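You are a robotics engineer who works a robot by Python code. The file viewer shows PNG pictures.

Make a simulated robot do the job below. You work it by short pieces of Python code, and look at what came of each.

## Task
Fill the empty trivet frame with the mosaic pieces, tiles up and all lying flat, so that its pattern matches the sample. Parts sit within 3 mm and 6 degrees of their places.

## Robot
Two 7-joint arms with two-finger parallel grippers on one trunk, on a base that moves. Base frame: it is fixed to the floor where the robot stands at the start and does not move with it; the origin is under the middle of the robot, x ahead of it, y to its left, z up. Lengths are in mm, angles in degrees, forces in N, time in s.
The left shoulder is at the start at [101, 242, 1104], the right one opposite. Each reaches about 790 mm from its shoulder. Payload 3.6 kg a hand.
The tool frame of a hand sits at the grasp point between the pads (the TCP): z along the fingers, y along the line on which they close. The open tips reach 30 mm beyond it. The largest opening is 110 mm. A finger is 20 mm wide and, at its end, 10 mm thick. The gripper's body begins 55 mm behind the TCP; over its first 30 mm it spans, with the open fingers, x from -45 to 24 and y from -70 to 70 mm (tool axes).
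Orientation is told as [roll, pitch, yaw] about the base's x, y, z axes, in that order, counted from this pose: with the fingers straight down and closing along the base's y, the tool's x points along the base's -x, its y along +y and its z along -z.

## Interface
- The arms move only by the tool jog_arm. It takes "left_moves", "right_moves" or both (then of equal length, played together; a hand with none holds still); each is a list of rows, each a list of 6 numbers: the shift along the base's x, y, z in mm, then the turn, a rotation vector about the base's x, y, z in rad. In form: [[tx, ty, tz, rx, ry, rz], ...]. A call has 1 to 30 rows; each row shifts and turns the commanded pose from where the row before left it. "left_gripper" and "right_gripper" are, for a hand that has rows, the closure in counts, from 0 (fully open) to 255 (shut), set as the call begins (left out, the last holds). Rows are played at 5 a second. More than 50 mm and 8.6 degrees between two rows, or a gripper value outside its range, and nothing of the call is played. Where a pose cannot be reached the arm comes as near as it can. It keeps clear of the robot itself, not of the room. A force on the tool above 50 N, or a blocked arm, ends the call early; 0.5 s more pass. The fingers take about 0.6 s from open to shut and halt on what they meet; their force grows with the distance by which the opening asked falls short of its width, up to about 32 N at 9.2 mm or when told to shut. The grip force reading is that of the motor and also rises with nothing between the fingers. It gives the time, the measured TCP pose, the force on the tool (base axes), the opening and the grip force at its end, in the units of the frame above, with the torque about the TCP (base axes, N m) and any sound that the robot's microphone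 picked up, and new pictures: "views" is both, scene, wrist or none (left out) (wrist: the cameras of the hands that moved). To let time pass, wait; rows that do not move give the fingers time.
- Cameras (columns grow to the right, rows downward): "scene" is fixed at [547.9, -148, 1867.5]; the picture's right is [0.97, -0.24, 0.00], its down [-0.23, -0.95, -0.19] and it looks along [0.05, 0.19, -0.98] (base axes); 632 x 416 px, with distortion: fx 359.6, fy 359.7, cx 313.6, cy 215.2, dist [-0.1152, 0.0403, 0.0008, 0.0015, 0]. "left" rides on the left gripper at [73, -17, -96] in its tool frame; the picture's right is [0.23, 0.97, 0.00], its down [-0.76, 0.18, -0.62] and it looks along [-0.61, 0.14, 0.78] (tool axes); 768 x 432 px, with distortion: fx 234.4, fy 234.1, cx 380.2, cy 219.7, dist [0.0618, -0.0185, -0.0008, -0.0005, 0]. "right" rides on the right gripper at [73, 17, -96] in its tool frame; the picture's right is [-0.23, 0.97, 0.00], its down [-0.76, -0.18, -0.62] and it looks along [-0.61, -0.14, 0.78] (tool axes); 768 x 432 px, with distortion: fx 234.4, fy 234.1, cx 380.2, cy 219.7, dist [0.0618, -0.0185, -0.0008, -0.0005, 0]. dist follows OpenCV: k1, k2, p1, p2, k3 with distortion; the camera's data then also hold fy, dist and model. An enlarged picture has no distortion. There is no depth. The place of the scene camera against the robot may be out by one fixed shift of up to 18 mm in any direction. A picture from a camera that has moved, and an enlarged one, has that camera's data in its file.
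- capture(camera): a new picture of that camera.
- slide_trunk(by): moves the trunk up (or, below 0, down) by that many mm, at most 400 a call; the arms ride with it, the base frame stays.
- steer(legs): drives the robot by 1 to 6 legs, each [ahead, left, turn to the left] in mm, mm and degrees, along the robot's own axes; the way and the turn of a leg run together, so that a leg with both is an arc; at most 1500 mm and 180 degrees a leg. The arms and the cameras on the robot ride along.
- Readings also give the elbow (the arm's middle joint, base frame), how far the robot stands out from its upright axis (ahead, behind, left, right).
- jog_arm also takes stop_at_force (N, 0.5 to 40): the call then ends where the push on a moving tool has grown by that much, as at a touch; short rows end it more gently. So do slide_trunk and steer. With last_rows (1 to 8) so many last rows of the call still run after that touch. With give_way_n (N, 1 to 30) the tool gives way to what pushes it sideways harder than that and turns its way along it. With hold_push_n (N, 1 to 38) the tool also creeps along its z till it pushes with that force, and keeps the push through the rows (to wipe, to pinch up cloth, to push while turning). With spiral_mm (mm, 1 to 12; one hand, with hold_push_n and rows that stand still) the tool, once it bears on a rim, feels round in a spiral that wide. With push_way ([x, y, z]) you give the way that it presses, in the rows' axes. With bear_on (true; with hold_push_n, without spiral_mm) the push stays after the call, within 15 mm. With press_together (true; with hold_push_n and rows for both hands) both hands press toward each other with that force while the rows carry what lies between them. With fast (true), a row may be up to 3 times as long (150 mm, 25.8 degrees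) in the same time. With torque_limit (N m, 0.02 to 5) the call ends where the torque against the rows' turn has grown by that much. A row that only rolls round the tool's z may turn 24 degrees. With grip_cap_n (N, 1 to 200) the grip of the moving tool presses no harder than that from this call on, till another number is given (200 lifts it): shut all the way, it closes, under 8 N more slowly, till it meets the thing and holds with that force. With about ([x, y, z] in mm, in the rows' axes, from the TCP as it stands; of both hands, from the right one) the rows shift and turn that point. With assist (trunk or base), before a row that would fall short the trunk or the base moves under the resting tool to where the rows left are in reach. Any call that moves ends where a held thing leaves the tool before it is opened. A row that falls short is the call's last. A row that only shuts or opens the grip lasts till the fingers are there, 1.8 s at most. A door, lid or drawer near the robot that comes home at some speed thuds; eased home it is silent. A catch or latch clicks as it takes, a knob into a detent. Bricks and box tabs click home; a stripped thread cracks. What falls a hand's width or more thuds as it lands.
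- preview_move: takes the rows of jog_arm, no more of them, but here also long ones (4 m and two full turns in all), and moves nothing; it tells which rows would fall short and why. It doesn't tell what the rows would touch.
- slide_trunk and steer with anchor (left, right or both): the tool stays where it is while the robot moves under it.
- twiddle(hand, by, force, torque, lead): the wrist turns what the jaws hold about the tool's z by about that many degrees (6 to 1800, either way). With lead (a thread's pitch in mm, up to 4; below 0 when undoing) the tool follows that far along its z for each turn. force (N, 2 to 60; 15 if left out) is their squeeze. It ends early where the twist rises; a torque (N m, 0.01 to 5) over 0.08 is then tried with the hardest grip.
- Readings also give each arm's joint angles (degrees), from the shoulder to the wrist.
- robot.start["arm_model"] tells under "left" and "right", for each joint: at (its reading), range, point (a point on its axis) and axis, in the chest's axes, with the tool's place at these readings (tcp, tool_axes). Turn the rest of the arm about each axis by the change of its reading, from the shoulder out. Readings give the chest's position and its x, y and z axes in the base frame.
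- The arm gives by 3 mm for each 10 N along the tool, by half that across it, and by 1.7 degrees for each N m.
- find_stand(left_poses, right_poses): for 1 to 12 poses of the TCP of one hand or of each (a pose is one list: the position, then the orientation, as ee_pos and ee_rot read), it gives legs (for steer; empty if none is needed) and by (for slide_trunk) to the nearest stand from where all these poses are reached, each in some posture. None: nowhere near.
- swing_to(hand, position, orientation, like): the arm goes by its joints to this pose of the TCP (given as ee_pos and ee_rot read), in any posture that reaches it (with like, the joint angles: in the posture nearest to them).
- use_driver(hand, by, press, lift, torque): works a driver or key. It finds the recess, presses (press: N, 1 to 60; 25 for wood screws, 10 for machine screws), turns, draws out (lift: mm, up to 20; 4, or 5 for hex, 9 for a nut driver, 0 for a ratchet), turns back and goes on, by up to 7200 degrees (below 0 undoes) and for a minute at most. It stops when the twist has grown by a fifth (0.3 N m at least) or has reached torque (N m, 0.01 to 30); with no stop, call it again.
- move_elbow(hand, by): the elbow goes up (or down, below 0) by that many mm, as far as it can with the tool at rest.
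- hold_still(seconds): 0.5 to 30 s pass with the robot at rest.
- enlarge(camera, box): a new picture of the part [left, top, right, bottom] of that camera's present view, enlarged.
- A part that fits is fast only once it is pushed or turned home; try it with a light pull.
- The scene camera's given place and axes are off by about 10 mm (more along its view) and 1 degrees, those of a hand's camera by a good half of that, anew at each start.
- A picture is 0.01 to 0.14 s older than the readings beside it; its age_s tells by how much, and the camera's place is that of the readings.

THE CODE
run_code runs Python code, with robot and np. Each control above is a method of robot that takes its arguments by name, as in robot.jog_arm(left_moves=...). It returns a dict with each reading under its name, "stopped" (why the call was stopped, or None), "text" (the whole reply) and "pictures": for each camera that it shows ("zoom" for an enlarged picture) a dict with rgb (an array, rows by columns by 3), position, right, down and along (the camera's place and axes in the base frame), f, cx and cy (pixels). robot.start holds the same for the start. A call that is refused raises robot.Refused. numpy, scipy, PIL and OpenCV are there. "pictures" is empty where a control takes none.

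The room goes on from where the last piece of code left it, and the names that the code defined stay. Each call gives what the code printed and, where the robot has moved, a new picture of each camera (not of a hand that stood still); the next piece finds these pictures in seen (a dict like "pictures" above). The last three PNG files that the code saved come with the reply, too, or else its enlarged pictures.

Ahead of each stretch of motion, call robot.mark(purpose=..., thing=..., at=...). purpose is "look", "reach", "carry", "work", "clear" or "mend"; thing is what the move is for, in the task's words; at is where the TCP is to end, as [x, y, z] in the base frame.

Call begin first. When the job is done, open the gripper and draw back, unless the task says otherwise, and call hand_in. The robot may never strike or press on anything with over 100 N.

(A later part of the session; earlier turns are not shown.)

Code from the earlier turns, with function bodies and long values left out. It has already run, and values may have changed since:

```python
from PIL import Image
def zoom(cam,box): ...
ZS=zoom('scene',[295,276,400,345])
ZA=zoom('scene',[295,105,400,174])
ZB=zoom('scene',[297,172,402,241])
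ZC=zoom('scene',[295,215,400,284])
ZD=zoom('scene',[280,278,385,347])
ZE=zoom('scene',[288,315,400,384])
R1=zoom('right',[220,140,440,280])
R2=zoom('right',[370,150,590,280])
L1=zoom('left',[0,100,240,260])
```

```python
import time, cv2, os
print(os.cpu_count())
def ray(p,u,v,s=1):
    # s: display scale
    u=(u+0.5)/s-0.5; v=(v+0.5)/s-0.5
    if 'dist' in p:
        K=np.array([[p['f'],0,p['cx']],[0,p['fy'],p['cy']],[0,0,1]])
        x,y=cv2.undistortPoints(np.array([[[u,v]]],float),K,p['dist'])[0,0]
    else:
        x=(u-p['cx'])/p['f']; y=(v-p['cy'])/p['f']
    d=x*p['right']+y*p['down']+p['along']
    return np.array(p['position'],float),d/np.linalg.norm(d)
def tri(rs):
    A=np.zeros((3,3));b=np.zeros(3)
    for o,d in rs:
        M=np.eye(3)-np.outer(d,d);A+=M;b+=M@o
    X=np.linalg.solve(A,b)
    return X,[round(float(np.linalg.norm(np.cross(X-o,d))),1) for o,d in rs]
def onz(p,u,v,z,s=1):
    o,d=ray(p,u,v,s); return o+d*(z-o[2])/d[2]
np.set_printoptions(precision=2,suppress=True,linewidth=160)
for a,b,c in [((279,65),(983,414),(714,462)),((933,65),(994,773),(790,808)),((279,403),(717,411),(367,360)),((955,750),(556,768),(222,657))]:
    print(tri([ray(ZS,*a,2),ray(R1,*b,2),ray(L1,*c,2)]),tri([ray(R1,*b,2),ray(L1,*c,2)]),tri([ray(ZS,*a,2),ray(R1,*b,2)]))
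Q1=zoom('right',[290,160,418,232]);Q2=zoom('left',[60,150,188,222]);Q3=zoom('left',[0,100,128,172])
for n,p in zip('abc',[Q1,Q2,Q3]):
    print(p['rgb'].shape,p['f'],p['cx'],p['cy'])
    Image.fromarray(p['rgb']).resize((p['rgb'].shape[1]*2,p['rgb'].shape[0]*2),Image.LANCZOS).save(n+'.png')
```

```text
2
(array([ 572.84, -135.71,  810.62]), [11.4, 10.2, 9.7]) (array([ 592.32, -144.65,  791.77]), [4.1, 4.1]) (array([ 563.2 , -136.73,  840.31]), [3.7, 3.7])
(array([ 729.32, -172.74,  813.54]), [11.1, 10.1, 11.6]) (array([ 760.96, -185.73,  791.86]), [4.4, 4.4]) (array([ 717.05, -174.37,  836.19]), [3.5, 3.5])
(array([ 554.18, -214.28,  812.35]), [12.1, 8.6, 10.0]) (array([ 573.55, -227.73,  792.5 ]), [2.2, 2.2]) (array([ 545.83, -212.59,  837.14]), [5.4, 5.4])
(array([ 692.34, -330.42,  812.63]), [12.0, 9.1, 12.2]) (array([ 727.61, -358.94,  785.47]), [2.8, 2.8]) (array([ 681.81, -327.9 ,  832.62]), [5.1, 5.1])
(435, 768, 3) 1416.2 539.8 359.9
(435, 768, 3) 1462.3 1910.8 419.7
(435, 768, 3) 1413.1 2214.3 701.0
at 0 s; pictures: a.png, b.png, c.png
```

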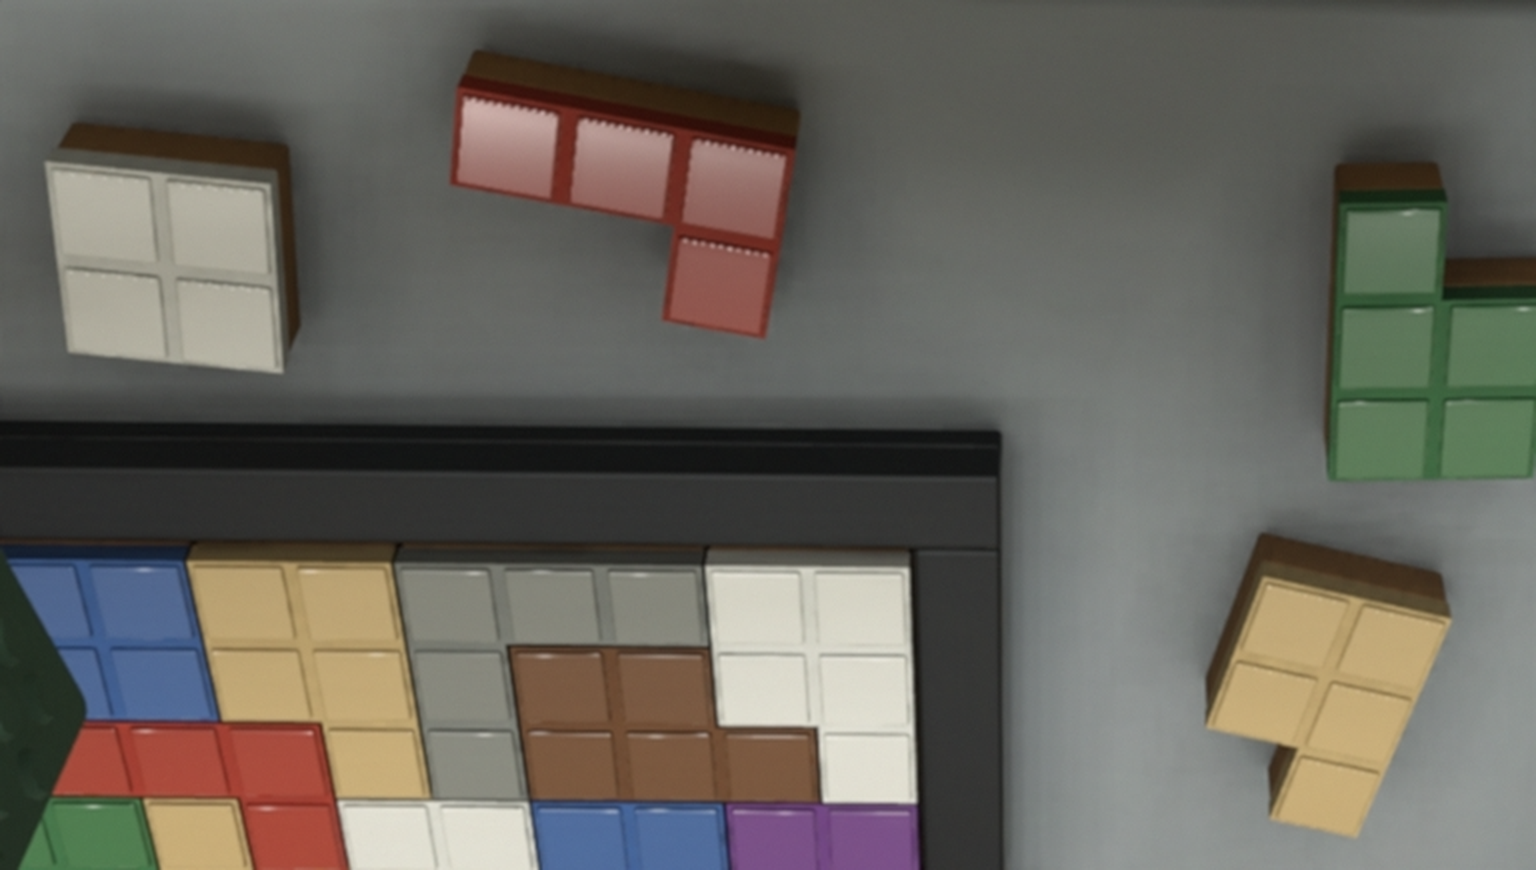

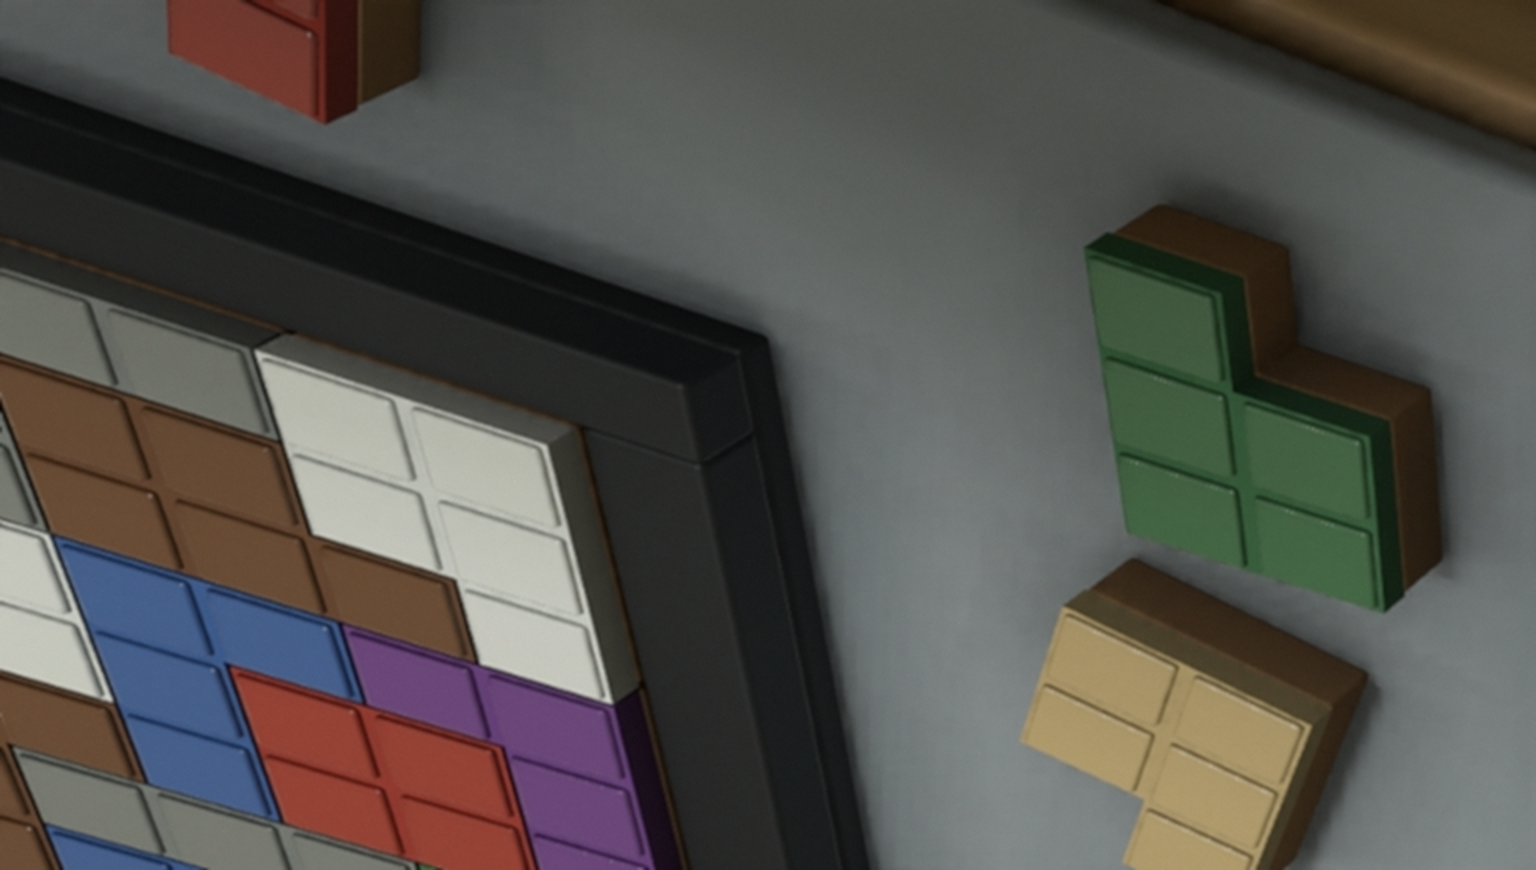

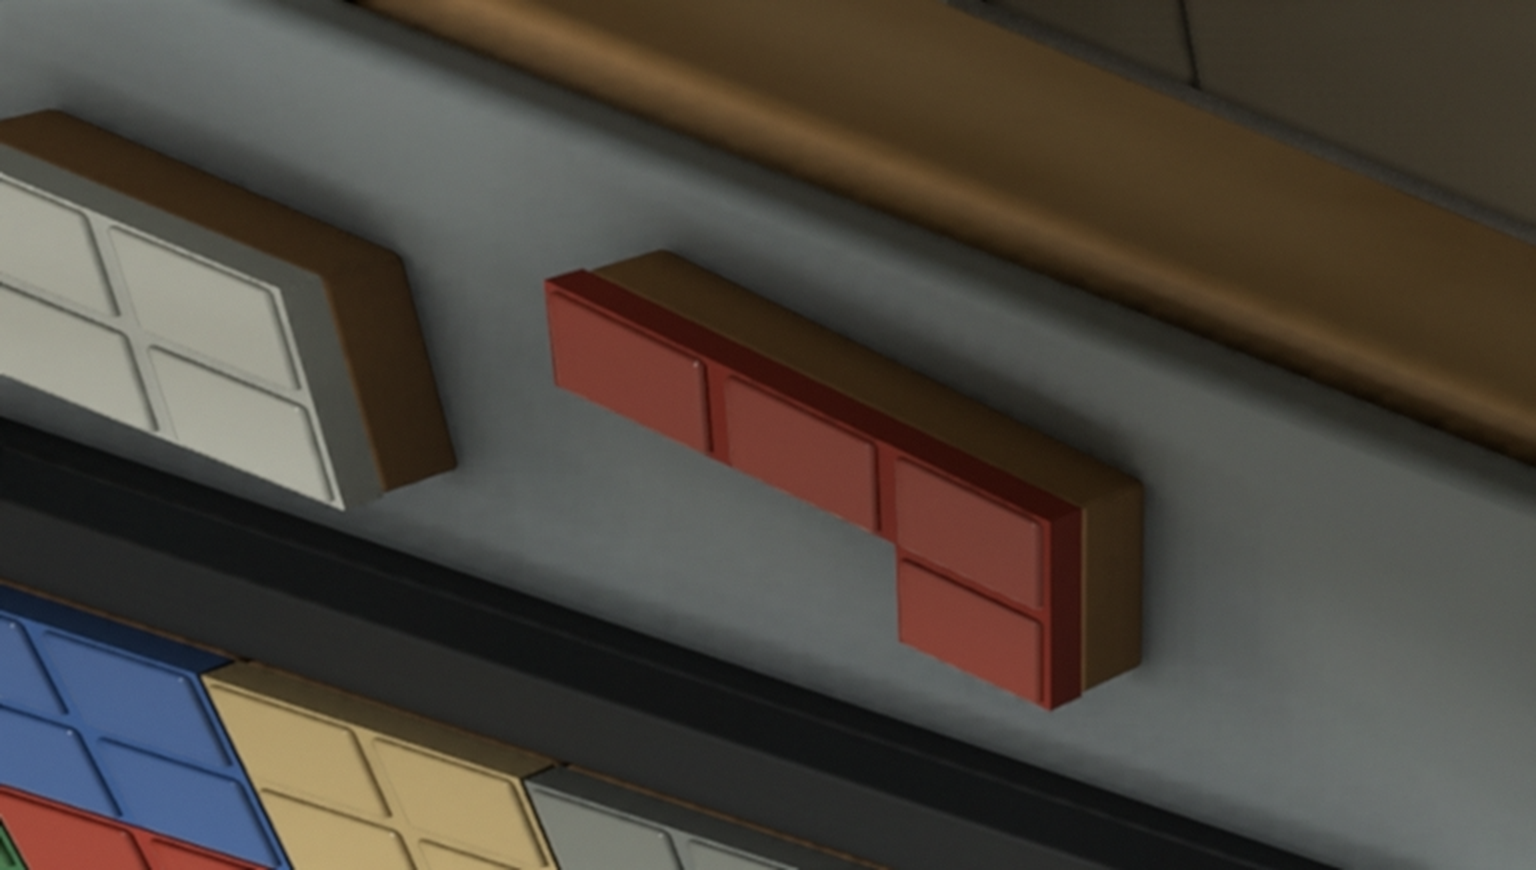

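```python
lib=r'''
import numpy as np, cv2
from PIL import Image
from scipy.spatial.transform import Rotation as Rot
from scipy.optimize import least_squares
from scipy.ndimage import gaussian_filter1d, map_coordinates
GRID=["aaabbbcccd",
      "aaebffcccd",
      "geehffiidd",
      "geehhhijjd",
      "gggkklijjm",
      "nnnkklllmm",
      "nnooplqqqm",
      "ssopppqqrm",
      "ssottpuurr",
      "sstttuuurr"]
NAMES=dict(a='white P',b='purple L',c='green block',d='brown Y',e='brown P',f='red square',g='grey V',h='blue L',i='grey L',j='blue square',k='white square',l='brown T',m='white Y',n='tan P',o='red L',p='tan F',q='red P',r='grey P',s='blue block',t='green P',u='purple P')
# cell (i,j): i along +X (picture right), j along +Y (picture up); cell spans [i,i+1]x[j,j+1], -5..4
CELLS={k:[(c-5,4-r) for r in range(10) for c in range(10) if GRID[r][c]==k] for k in NAMES}
def outline(cells):
    S=set(cells);E={}
    for i,j in S:
        if (i,j-1) not in S:E[(i,j)]=(i+1,j)
        if (i+1,j) not in S:E[(i+1,j)]=(i+1,j+1)
        if (i,j+1) not in S:E[(i+1,j+1)]=(i,j+1)
        if (i-1,j) not in S:E[(i,j+1)]=(i,j)
    s=min(E);L=[s]
    while E[L[-1]]!=s:L.append(E[L[-1]])
    L=np.array(L,float);d=np.roll(L,-1,0)-L;dp=np.roll(d,1,0)
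    k=np.abs(d-dp).sum(1)>0
    nin=np.c_[-d[:,1],d[:,0]]+np.c_[-dp[:,1],dp[:,0]]
    return L[k],nin[k]
OUT={k:outline(v) for k,v in CELLS.items()}
CEN={k:np.mean(np.array(v)+0.5,0) for k,v in CELLS.items()}
def T(R=None,p=None):
    M=np.eye(4)
    if R is not None:M[:3,:3]=R
    if p is not None:M[:3,3]=p
    return M
def T6(v): return T(Rot.from_rotvec(v[3:6]).as_matrix(),v[:3])
def v6(M): return np.r_[M[:3,3],Rot.from_matrix(M[:3,:3]).as_rotvec()]
def Rz(a): 
    a=np.radians(a);return np.array([[np.cos(a),-np.sin(a),0],[np.sin(a),np.cos(a),0],[0,0,1]])
def Tz(x,y,z,a): return T(Rz(a),[x,y,z])
def inv(M): return T(M[:3,:3].T,-M[:3,:3].T@M[:3,3])
def ap(M,X): return np.asarray(X)@M[:3,:3].T+M[:3,3]
def yaw(M): return np.degrees(np.arctan2(M[1,0],M[0,0]))
def wrap(a): return (a+180)%360-180
def orth(R):
    u,s,vt=np.linalg.svd(R);return u@vt
def camT(p): return T(orth(np.c_[p['right'],p['down'],p['along']]),p['position'])
def proj(v,Xc):
    Xc=np.asarray(Xc);x=Xc[...,0]/Xc[...,2];y=Xc[...,1]/Xc[...,2]
    if 'dist' in v:
        k1,k2,p1,p2,k3=v['dist'];r=x*x+y*y;s=1+k1*r+k2*r*r
        x,y=x*s+2*p1*x*y+p2*(r+2*x*x),y*s+p1*(r+2*y*y)+2*p2*x*y
    return np.stack([v['f']*x+v['cx'],v.get('fy',v['f'])*y+v['cy']],-1)
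def rectify(v,Tco,x0,x1,y0,y1,z,s):
    xs=x0+(np.arange(int((x1-x0)*s))+.5)/s;ys=y1-(np.arange(int((y1-y0)*s))+.5)/s
    X,Y=np.meshgrid(xs,ys);uv=proj(v,ap(Tco,np.stack([X,Y,np.full_like(X,z)],-1))).astype(np.float32)
    return cv2.remap(v['rgb'],uv[...,0],uv[...,1],cv2.INTER_CUBIC)
def pnp(obs,T0):
    def f(x):
        M=T6(x)@T0
        return np.concatenate([proj(v,ap(M,np.array(X,float)))-uv for v,X,uv in obs])
    r=least_squares(f,np.zeros(6),x_scale=[1,1,1,.003,.003,.003]);return T6(r.x)@T0,r.fun
def save(im,n,s=1):
    im=Image.fromarray(np.asarray(im).astype(np.uint8))
    if s!=1: im=im.resize((int(im.width*s),int(im.height*s)),Image.LANCZOS)
    im.save(n)
'''
open('lib0.py','w').write(lib); exec(lib)
h=lambda u,v:np.array([(u+.5)/2-.5,(v+.5)/2-.5])
T0=inv(camT(ZS))@Tz(632,-233,812,-13.5)
Ms,res=pnp([(ZS,(-79.7,79.7,0),h(279,65)),(ZS,(79.7,79.7,0),h(933,65)),(ZS,(79.7,-79.7,0),h(955,750)),(ZS,(-79.7,-79.7,0),h(280,750))],T0)
print(res,inv(Ms))
Mr,res=pnp([(R1,(-79.7,79.7,0),h(983,414)),(R1,(79.7,79.7,0),h(994,773)),(R1,(79.7,-79.7,0),h(556,768)),(R1,(-79.7,0,0),h(717,411))],inv(camT(R1))@Tz(632,-233,812,-13.5))
print(res,camT(R1)@Mr)
Ml,res=pnp([(L1,(-79.7,79.7,0),h(714,462)),(L1,(79.7,79.7,0),h(790,808)),(L1,(79.7,-79.7,0),h(222,657)),(L1,(-79.7,0,0),h(367,360))],inv(camT(L1))@Tz(632,-233,812,-13.5))
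print(res,camT(L1)@Ml)
print(camT(ZS)@Ms)
save(rectify(ZS,Ms,-100,0,20,100,0,12),'a.png')
save(rectify(Q1,Mr,-100,0,20,100,0,12),'b.png')
t=time.time();r=robot.capture(camera='right');print(time.time()-t,r['text'],{a:b for a,b in r['pictures']['right'].items() if a!='rgb'}, r.keys())
print(robot.start['right_ee_pos'],robot.start['right_ee_rot'],robot.start['right_joint angles'])
```

```text
[-0.06 -0.06 -0.01 -0.12 -0.17  0.18  0.23 -0.01] [[   1.     -0.     -0.    -86.66]
 [  -0.     -0.98    0.19   70.61]
 [  -0.     -0.19   -0.98 1038.12]
 [   0.      0.      0.      1.  ]]
[ 0.27  0.06 -0.27 -0.03  0.23  0.1  -0.23 -0.12] [[   0.97    0.24   -0.01  634.75]
 [  -0.24    0.97   -0.   -233.56]
 [   0.01    0.      1.    823.36]
 [   0.      0.      0.      1.  ]]
[-1.35  1.5   0.84 -0.69 -0.55  0.7   1.09 -1.47] [[   0.98    0.22   -0.    632.72]
 [  -0.22    0.98    0.   -219.2 ]
 [   0.     -0.      1.    810.49]
 [   0.      0.      0.      1.  ]]
[[   0.97    0.24   -0.01  620.67]
 [  -0.24    0.97   -0.   -236.39]
 [   0.      0.      1.    829.67]
 [   0.      0.      0.      1.  ]]
0.797048807144165 taken {'position': array([ 334.5,  -54.6, 1181.4]), 'right': array([0.23, 0.97, 0.  ]), 'down': array([ 0.76, -0.18,  0.62]), 'along': array([ 0.61, -0.14, -0.78]), 'f': 234.4, 'cx': 380.2, 'cy': 219.7, 'fy': 234.1, 'dist': array([ 0.06, -0.02, -0.  , -0.  ,  0.  ]), 'model': 'radial', 'age_s': 0.042} dict_keys(['stopped', 'text', 'taken', 'pictures'])
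[405.7, -70.9, 1084.7] [-0.1, 0.1, 0.0] [134.5, 26.6, -92.1, 111.0, -95.7, 111.3, -132.0]
at 0 s; pictures: a.png, b.png
```

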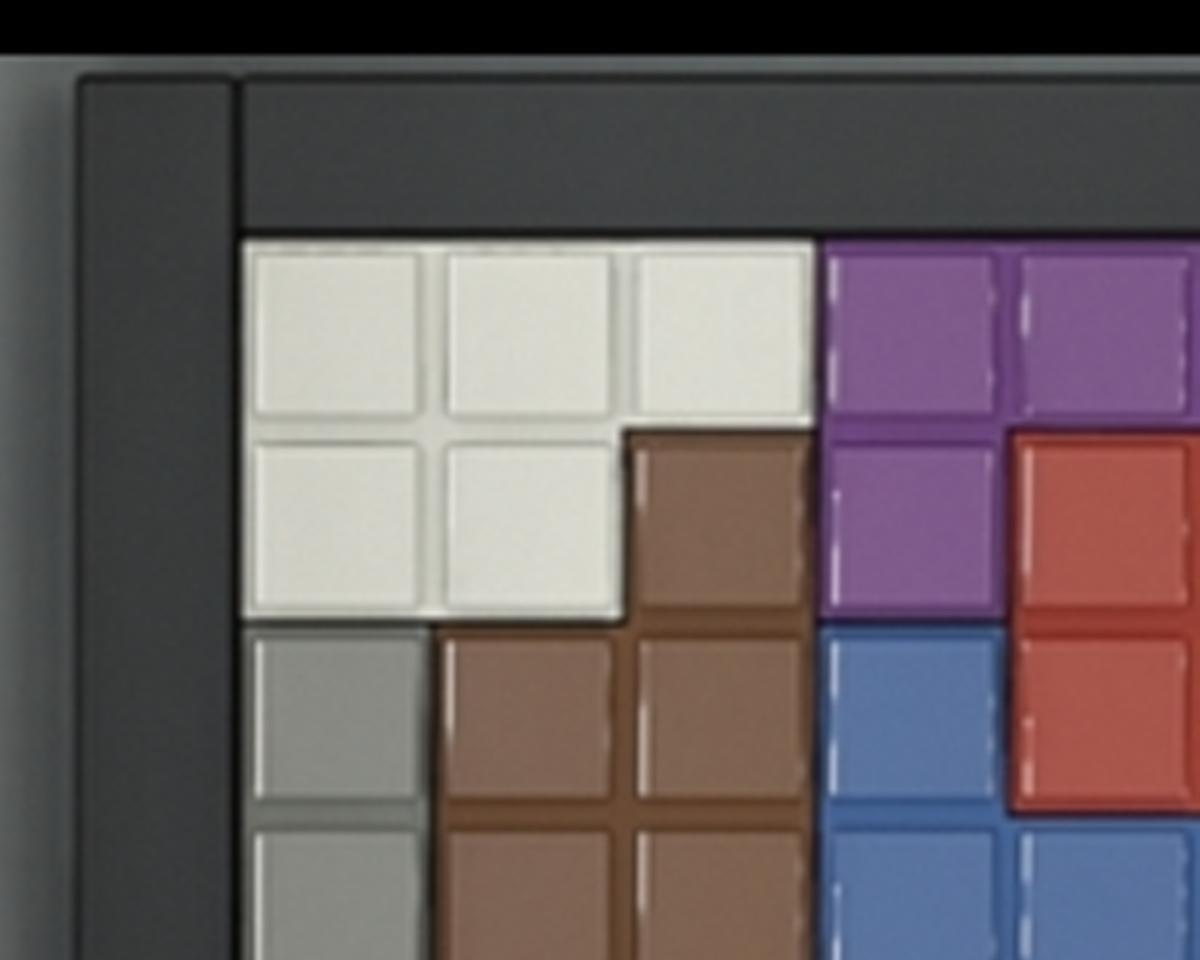

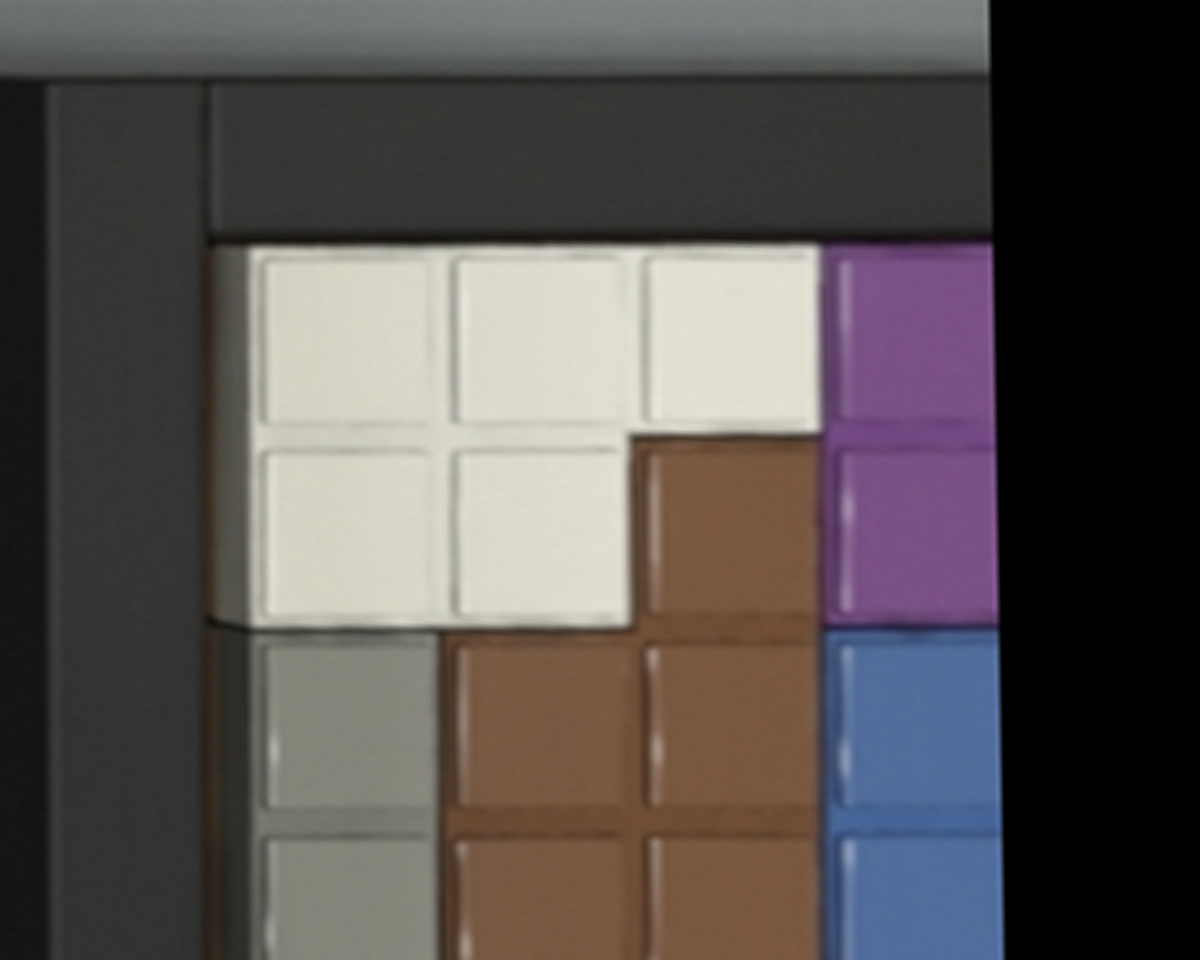

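```python
lib=r'''
P=16.0
D=dict(g=0.2,H=13.0,hc=8.5,gc=0.2,gb=0.6,z0=0.0,Fi=80.3,Fb=80.3,Fo=93.5,Fob=93.5,zf=3.0,zw=11.0,ti=1.0,Ht=13.4)
def samples_piece(k,L=5.0):
    V,N=OUT[k];V=(V-CEN[k])*P;S=[]
    for a,b in zip(V,np.roll(V,-1,0)):
        l=np.linalg.norm(b-a);t=(b-a)/l;n=np.array([-t[1],t[0]]);m=max(1,int(round((l-3)/L)))
        for s in 1.5+(np.arange(m)+.5)*(l-3)/m:
            for ik,zk,ty in(('g','H',0),('gc','hc',1),('gb','z0',2)):
                S.append((a+s*t,n,t,(l-3)/m,ik,zk,ty))
    return pack(S)
def samples_frame(L=8.0):
    S=[]
    for a in(0,90,180,270):
        R=Rz(a)[:2,:2];n=R@[1,0];t=R@[0,1]
        for s in np.arange(-72,73,L):
            for ik,zk,ty in(('Fi','zw',10),('Fb','zf',11),('Fo','zw',12),('Fob','z0',13)):
                S.append((s*t,n,t,L,ik,zk,ty))
    return pack(S)
def pack(S):
    return {n:np.array([s[i] for s in S]) for i,n in enumerate(['p','n','t','L','ik','zk','ty'])}
def sub(S,m): return {k:v[m] for k,v in S.items()}
def dv(keys,D):
    o=np.zeros(len(keys))
    for k in np.unique(keys):o[keys==k]=D[k]
    return o
def pts(S,D): return np.c_[S['p']+dv(S['ik'],D)[:,None]*S['n'],dv(S['zk'],D)]
def boxes_of(k):
    if k=='F':
        a,b,z=D['Fi'],D['Fo'],D['zw']
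        return np.array([[[-b,-b,0],[b,b,D['zf']]],[[a,-b,0],[b,b,z]],[[-b,-b,0],[-a,b,z]],[[-b,a,0],[b,b,z]],[[-b,-b,0],[b,-a,z]]])
    S=set(CELLS[k]);B=[];g=D['g']
    for i,j in S:
        for di,dj in((1,0),(0,1),(1,1)):
            if {(i+di,j),(i,j+dj),(i+di,j+dj)}<=S:
                B.append([[*((np.array([i,j])-CEN[k])*P+g),0],[*((np.array([i+di+1,j+dj+1])-CEN[k])*P-g),D['H']]])
    return np.array(B)
def hits(X,C,B):
    d=C-X;d=np.where(np.abs(d)<1e-9,1e-9,d)
    t0=(B[None,:,0]-X[:,None])/d[:,None];t1=(B[None,:,1]-X[:,None])/d[:,None]
    lo=np.minimum(t0,t1).max(2);hi=np.maximum(t0,t1).min(2)
    return ((lo<hi)&(hi>1e-5)&(lo<1)).any(1)
def remodel():
    global SM,BX
    SM={k:samples_piece(k) for k in NAMES};SM['F']=samples_frame();BX={k:boxes_of(k) for k in SM}
remodel()
def slot(k,dx=0,dy=0,dz=0,da=0): return Tz(CEN[k][0]*P+dx,CEN[k][1]*P+dy,D['zf']+dz,da)
def kind(n): return 'F' if n in('F','S') else n[-1]
def full(W):
    W=dict(W)
    if 'S' in W:
        for k in NAMES:W['S'+k]=W['S']@slot(k)
    return W
def visible(n,W,Twc,extra=(),types=None):
    S=SM[kind(n)]
    if types is not None:S=sub(S,np.isin(S['ty'],types))
    X=pts(S,D);C=ap(inv(W[n]),Twc[:3,3]);out=np.where((S['ty']>=12)[:,None],S['n'],-S['n'])
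    e=C-X;e/=np.linalg.norm(e,axis=1)[:,None];fac=(e[:,:2]*out).sum(1)
    top=np.isin(S['ty'],[0,10,12]);ok=np.where(top,(fac>0.12)|(fac<0.0),fac>0.2)
    S=dict(S);S['fac']=fac
    X=X.copy();X[S['ty']==2,:2]+=out[S['ty']==2]*(D['gb']-D['g']);X[S['ty']==1,:2]+=out[S['ty']==1]*(D['gc']-D['g'])
    X[S['ty']==11,:2]+=out[S['ty']==11]*(D['Fb']-D['Fi']);X[S['ty']==13,:2]+=out[S['ty']==13]*(D['Fo']-D['Fob'])
    for s in(-.5,.5):
        Y=X+np.c_[out*0.05+s*S['L'][:,None]*S['t'],np.where(top,0.3,np.where(S['ty']==1,-1.0,0.05))];Yw=ap(W[n],Y)
        for m in W:
            if np.linalg.norm(W[m][:2,3]-W[n][:2,3])<(260 if 'F' in(kind(m),kind(n)) else 130):
                Mi=inv(W[m]);ok&=~hits(ap(Mi,Yw),ap(Mi,Twc[:3,3]),BX[kind(m)])
        for f in extra: ok&=~f(ap(inv(Twc),Yw))
    return sub(S,ok)
def measure(v,Tco,S,w,minstr=2.0):
    X=pts(S,D);tt=np.c_[S['t']*S['L'][:,None]/2,np.zeros(len(X))]
    Xc=ap(Tco,X);a=proj(v,ap(Tco,X-tt));b=proj(v,ap(Tco,X+tt));c=proj(v,Xc);Hh,Ww=v['rgb'].shape[:2]
    mm=Xc[:,2]/v['f'];wp=np.maximum(w/np.abs(mm),1.5)
    ok=(Xc[:,2]>20)&(np.minimum(a,b).min(1)>wp+4)&(np.maximum(a,b)[:,0]<Ww-wp-5)&(np.maximum(a,b)[:,1]<Hh-wp-5)&(np.linalg.norm(b-a,axis=1)>3)
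    if 'flt' not in v:v['flt']=v['rgb'].astype(np.float32)
    uv=np.zeros((len(X),2));nn=uv.copy();st=np.zeros(len(X))
    for i in np.where(ok)[0]:
        t=b[i]-a[i];l=np.linalg.norm(t);n=np.array([-t[1],t[0]])/l
        o=np.arange(-np.ceil(wp[i])-3,np.ceil(wp[i])+3.01,.5);s=np.linspace(0,1,int(min(max(l,4),40)))
        G=(a[i]+s[:,None,None]*t+o[None,:,None]*n).astype(np.float32)
        pr=cv2.remap(v['flt'],G[...,0],G[...,1],cv2.INTER_LINEAR).mean(0)
        d=gaussian_filter1d(pr,1.2,axis=0,order=1,mode='nearest')*2;m=d.mean(1)
        g=np.sqrt(m**2+2.0*((d-m[:,None])**2).sum(1))
        pk=np.where((g[1:-1]>=g[:-2])&(g[1:-1]>g[2:])&(np.abs(o[1:-1])<=wp[i]))[0]+1
        if not len(pk):ok[i]=False;continue
        j=pk[np.argmax(g[pk]*np.exp(-.5*(o[pk]/wp[i])**2))]
        if g[j]<minstr:ok[i]=False;continue
        dd=.5*(g[j-1]-g[j+1])/(g[j-1]-2*g[j]+g[j+1])
        uv[i]=c[i]+n*(o[j]+.5*dd);nn[i]=n;st[i]=g[j]
    R=dict(S);R.update(uv=uv,nn=nn,st=st,xy=(uv-[v['cx'],v['cy']])/v['f'],dep=Xc[:,2],f=np.full(len(X),float(v['f'])));return sub(R,ok)
def cat(L):
    return {k:np.concatenate([s[k] for s in L]) for k in L[0]}
def resid(M,Tco,D_=None,X=None):
    Xc=ap(Tco,pts(M,D_ or D) if X is None else X)
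    return ((Xc[:,:2]/Xc[:,2:]-M['xy'])*M['nn']).sum(1)*M['dep']
def overlay(v,Twc,W,names=None,s=2,extra=(),col=(255,255,0)):
    im=np.array(Image.fromarray(v['rgb']).resize((int(v['rgb'].shape[1]*s),int(v['rgb'].shape[0]*s)),Image.LANCZOS))
    for n in names or W:
        S=visible(n,W,Twc,extra)
        if not len(S['L']):continue
        X=pts(S,D);tt=np.c_[S['t']*S['L'][:,None]/4,np.zeros(len(X))];M=inv(Twc)@W[n]
        for a,b,z in zip(proj(v,ap(M,X-tt)),proj(v,ap(M,X+tt)),ap(M,X)[:,2]):
            if z>20 and np.abs(a).max()<3000: cv2.line(im,tuple(np.round(((a+.5)*s-.5)*16).astype(int).tolist()),tuple(np.round(((b+.5)*s-.5)*16).astype(int).tolist()),col,1,cv2.LINE_AA,4)
    return im
'''
open('lib1.py','w').write(lib); exec(lib)
W={'S':Tz(632,-233,800,-13.6)}
Csc=W['S']@Tz(0,0,16,0)@inv(Ms)
# rough polygons (display px, top outline corners)
rough=dict(c=(ZA,[(131,104),(297,55),(332,150),(165,203)]),
p=(ZA,[(104,344),(133,304),(183,328),(216,282),(315,336),(285,380),(234,354),(173,448),(123,420),(153,373)]),
s=(ZA,[(228,617),(376,710),(310,800),(161,706)]),
b=(ZA,[(443,276),(545,218),(514,174),(564,146),(623,238),(471,321)]),
u=(ZA,[(697,172),(752,158),(772,210),(829,196),(863,298),(752,329)]),
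q=(ZA,[(926,212),(974,182),(1010,229),(1058,199),(1123,288),(1024,348)]),
h=(ZA,[(515,580),(616,522),(647,568),(597,598),(658,694),(608,723)]),
e=(ZA,[(787,534),(846,519),(831,465),(887,452),(934,614),(818,642)]),
i=(ZA,[(1010,588),(1043,546),(1192,641),(1126,731),(1079,701),(1113,655)]),
l=(ZB,[(928,91),(977,60),(1050,159),(1102,128),(1136,174),(982,272),(948,226),(1001,191)]),
r=(ZB,[(1059,396),(1176,348),(1224,456),(1053,529),(1028,476),(1084,451)]),
d=(ZC,[(977,116),(1025,80),(1181,281),(1134,317),(1093,266),(1042,302),(1005,254),(1055,217)]),
t=(ZC,[(23,469),(88,468),(87,402),(215,399),(218,527),(24,532)]),
n=(ZC,[(326,439),(514,486),(499,548),(435,533),(419,596),(293,563)]),
g=(ZC,[(656,455),(716,436),(756,559),(883,523),(902,582),(716,638)]),
j=(ZC,[(1114,511),(1235,560),(1189,681),(1067,630)]),
o=(ZD,[(177,103),(304,125),(293,188),(227,178),(202,308),(138,298)]),
k=(ZD,[(199,420),(329,433),(316,570),(184,555)]),
m=(ZE,[(21,485),(148,473),(144,405),(206,400),(211,467),(275,461),(280,527),(25,552)]),
f=(ZE,[(666,528),(761,452),(838,558),(743,637)]),
a=(ZE,[(1027,443),(1089,443),(1092,510),(1156,511),(1159,647),(1031,646)]))
for k,(v,pp) in rough.items():
    Q=[]
    for u_,v_ in pp:
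        uu=h(u_,v_);d=Csc[:3,:3]@np.array([(uu[0]-v['cx'])/v['f'],(uu[1]-v['cy'])/v['f'],1]);Q.append((Csc[:3,3]+d*(813-Csc[2,3])/d[2])[:2])
    Q=np.array(Q)[::-1];V=(OUT[k][0]-CEN[k])*P+OUT[k][1]*.2;best=None
    for s in range(len(V)):
        A=np.roll(V,s,0);a=(A-A.mean(0))@[1,1j];b=(Q-Q.mean(0))@[1,1j];an=np.degrees(np.angle((b*a.conj()).sum()))
        R=Rz(an)[:2,:2];t=Q.mean(0)-R@A.mean(0);e=np.abs(A@R.T+t-Q).max()
        if best is None or e<best[0]:best=(e,t,an)
    W[k]=Tz(*best[1],800,best[2]);print(k,NAMES[k],best)
Q=[]
for u_,v_ in [(148,101),(781,114),(780,743),(128,727)]:
    v=ZB;uu=h(u_,v_);d=Csc[:3,:3]@np.array([(uu[0]-v['cx'])/v['f'],(uu[1]-v['cy'])/v['f'],1]);Q.append((Csc[:3,3]+d*(811-Csc[2,3])/d[2])[:2])
Q=np.array(Q);d=Q[1]-Q[0]+Q[2]-Q[3];W['F']=Tz(*Q.mean(0),800,np.degrees(np.arctan2(d[1],d[0])));print(Q,np.linalg.norm(Q-np.roll(Q,1,0),axis=1),yaw(W['F']))
```

```text
c green block (np.float64(1.4220085747509756), array([683.47, 366.33]), np.float64(4.564344807816825))
p tan F (np.float64(1.8514340098824391), array([660.31, 305.65]), np.float64(45.45173834079635))
s blue block (np.float64(1.6181611446321256), array([654.75, 206.64]), np.float64(42.29902381937446))
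b purple L (np.float64(0.8750676676366993), array([755.07, 316.34]), np.float64(-163.53817966033333))
u purple P (np.float64(0.8611659527873599), array([816.09, 298.59]), np.float64(-87.21359957451855))
q red P (np.float64(1.1862557103108884), array([878.67, 278.95]), np.float64(108.92998960313503))
h blue L (np.float64(1.1700248419454908), array([742.13, 210.78]), np.float64(-72.8336941163508))
e brown P (np.float64(0.9605553930681197), array([814.84, 210.21]), np.float64(-0.012648816400460118))
i grey L (np.float64(1.4783395469493428), array([870.76, 174.61]), np.float64(-138.85077403393964))
l brown T (np.float64(1.2124942977195872), array([828.17,  92.14]), np.float64(109.48026402584522))
r grey P (np.float64(1.140726336320684), array([835.24,  19.35]), np.float64(98.97058700333262))
d brown Y (np.float64(1.248376143447949), array([796.88, -45.57]), np.float64(22.49944667432949))
t green P (np.float64(0.4534565232840748), array([558.58, -53.61]), np.float64(-12.161387729938726))
n tan P (np.float64(0.5774053093166884), array([617.04, -78.55]), np.float64(-28.054224923403165))
g grey V (np.float64(0.9129182868498731), array([ 701.46, -107.87]), np.float64(3.3665244534090273))
j blue square (np.float64(0.5537619227792447), array([ 789.72, -140.16]), np.float64(-36.568795022881204))
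o red L (np.float64(0.6021166378303917), array([ 506.38, -157.26]), np.float64(-24.112216269031045))
k white square (np.float64(0.1606668459221794), array([ 501.59, -228.9 ]), np.float64(-19.387253949477685))
m white Y (np.float64(0.19121794214879628), array([ 480.08, -329.04]), np.float64(-98.48328648910588))
f red square (np.float64(0.8973831497720539), array([ 621.37, -375.59]), np.float64(23.16207095795314))
a white P (np.float64(0.2549252454394946), array([ 701.28, -398.26]), np.float64(75.76927352602239))
[[619.86 161.94]
 [773.99 120.9 ]
 [732.15 -33.37]
 [577.96   8.14]] [159.41 159.5  159.84 159.68] -14.988435202491734
at 0 s; pictures: none, as the robot has not moved
```

```python
t0=time.time()
SV=[ZS,ZA,ZB,ZC,ZD,zoom('scene',[288,315,393,384]),zoom('scene',[295,140,400,209]),zoom('scene',[295,240,400,309])]
RV=[zoom('right',[x,y,x+128,y+72]) for x in(220,330,440,550) for y in(150,205)]
LV=[zoom('left',[x,y,x+128,y+72]) for x,y in[(0,100),(0,150),(0,195),(90,150),(90,195),(240,205)]]
print(time.time()-t0)
def polymask(v,polys):
    m=np.zeros((432,768),np.uint8)
    for p in polys:cv2.fillPoly(m,[np.array(p,np.int32)],1)
    m=cv2.dilate(m,np.ones((5,5),np.uint8))
    def f(Xc):
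        uv=np.round(proj(v,Xc)).astype(int);return (m[np.clip(uv[:,1],0,431),np.clip(uv[:,0],0,767)]>0)|(Xc[:,2]<1)
    return f
mR=polymask(robot.start['pictures']['right'],[[(95,432),(135,365),(175,300),(200,288),(245,228),(256,222),(272,197),(285,195),(297,218),(268,285),(478,255),(460,183),(460,160),(478,157),(492,178),(510,181),(532,210),(558,240),(575,241),(620,320),(600,336),(670,432)]])
mL=polymask(robot.start['pictures']['left'],[[(55,432),(90,370),(150,320),(128,280),(175,226),(200,222),(248,170),(264,167),(279,149),(298,149),(298,185),(262,246),(500,283),(465,210),(480,188),(570,290),(632,365),(670,432)]])
def bundle(stands,W,free,dims,ws=(2,1,.6,.5),verbose=True):
    W=dict(W);global D
    for w in ws:
        WF=full(W);O=[]
        for si,s in enumerate(stands):
            for n in WF:
                S=visible(n,WF,s['T'],s.get('extra',()))
                if n[0]=='S' and len(n)==2:
                    X=ap(slot(n[1]),pts(S,D));edge=(np.abs(X[:,:2]).max(1)>79)
                    S['ik']=np.where(edge,S['ik'],'z0');S=sub(S,S['ty']==0)
                if not len(S['L']):continue
                M=cat([measure(v,inv(s['T'])@WF[n],S,w) for v in s['views']])
                if len(M['L']):O.append((si,n,M))
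        def unpack(x):
            Ts=[s['T']@T6(x[6*i:6*i+6]*[1,1,1,.002,.002,.002]) for i,s in enumerate(stands)];o=6*len(stands);W2=dict(W)
            for i,n in enumerate(free):W2[n]=W[n]@Tz(x[o+3*i],x[o+3*i+1],0,x[o+3*i+2])
            o+=3*len(free);D2=dict(D)
            for i,n in enumerate(dims):D2[n]=D[n]+x[o+i]
            return Ts,W2,D2
        X0=[pts(M,D) for _,_,M in O]
        def f(x):
            Ts,W2,D2=unpack(x);WF=full(W2);Ti=[inv(t) for t in Ts];same=D2==D
            return np.concatenate([resid(M,Ti[si]@WF[n],D2,X if same else None) for (si,n,M),X in zip(O,X0)])
        N=6*len(stands)+3*len(free)+len(dims);x=np.zeros(N);r0=f(x);J=np.array([(f(e*.01)-r0)/.01 for e in np.eye(N)]).T
        for it in range(8):
            r=r0+J@x;wt=1/(1+(r/max(w/5,.1))**2);x=-np.linalg.solve((J.T*wt)@J+1e-5*np.eye(N),(J.T*wt)@r0)
        r=f(x);Ts,W,D=unpack(x);remodel()
        for s,t in zip(stands,Ts):s['T']=t
        if verbose:print(w,len(r),np.median(np.abs(r)).round(3),{k:round(D[k],2) for k in dims})
    return W,O
stS=dict(T=Csc,views=SV)
W,O=bundle([stS],W,list(NAMES)+['F'],[],ws=(2.5,1.5,1))
print(stS['T'],time.time()-t0)
stR=dict(T=W['S']@Tz(0,0,16,0)@inv(Mr),views=RV,extra=[mR]);stL=dict(T=W['S']@Tz(0,0,16,0)@inv(Ml),views=LV,extra=[mL])
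_=bundle([stR,stL],W,[],[],ws=(3,2,1.5,1))
print(time.time()-t0)
save(overlay(Q2,stL['T'],full(W),extra=[mL]),'a.png');save(overlay(R2,stR['T'],full(W),extra=[mR]),'b.png');save(overlay(ZA,stS['T'],full(W)),'c.png')
```

```text
10.55785059928894
2.5 2898 0.24 {}
1.5 2932 0.209 {}
1 2873 0.172 {}
[[   0.97   -0.23    0.05  558.54]
 [  -0.23   -0.95    0.19 -142.91]
 [   0.     -0.19   -0.98 1853.16]
 [   0.      0.      0.      1.  ]] 13.031848907470703
3 3184 0.315 {}
2 3204 0.275 {}
1.5 3184 0.247 {}
1 3096 0.197 {}
17.895875453948975
at 0 s; pictures: a.png, b.png, c.png
```

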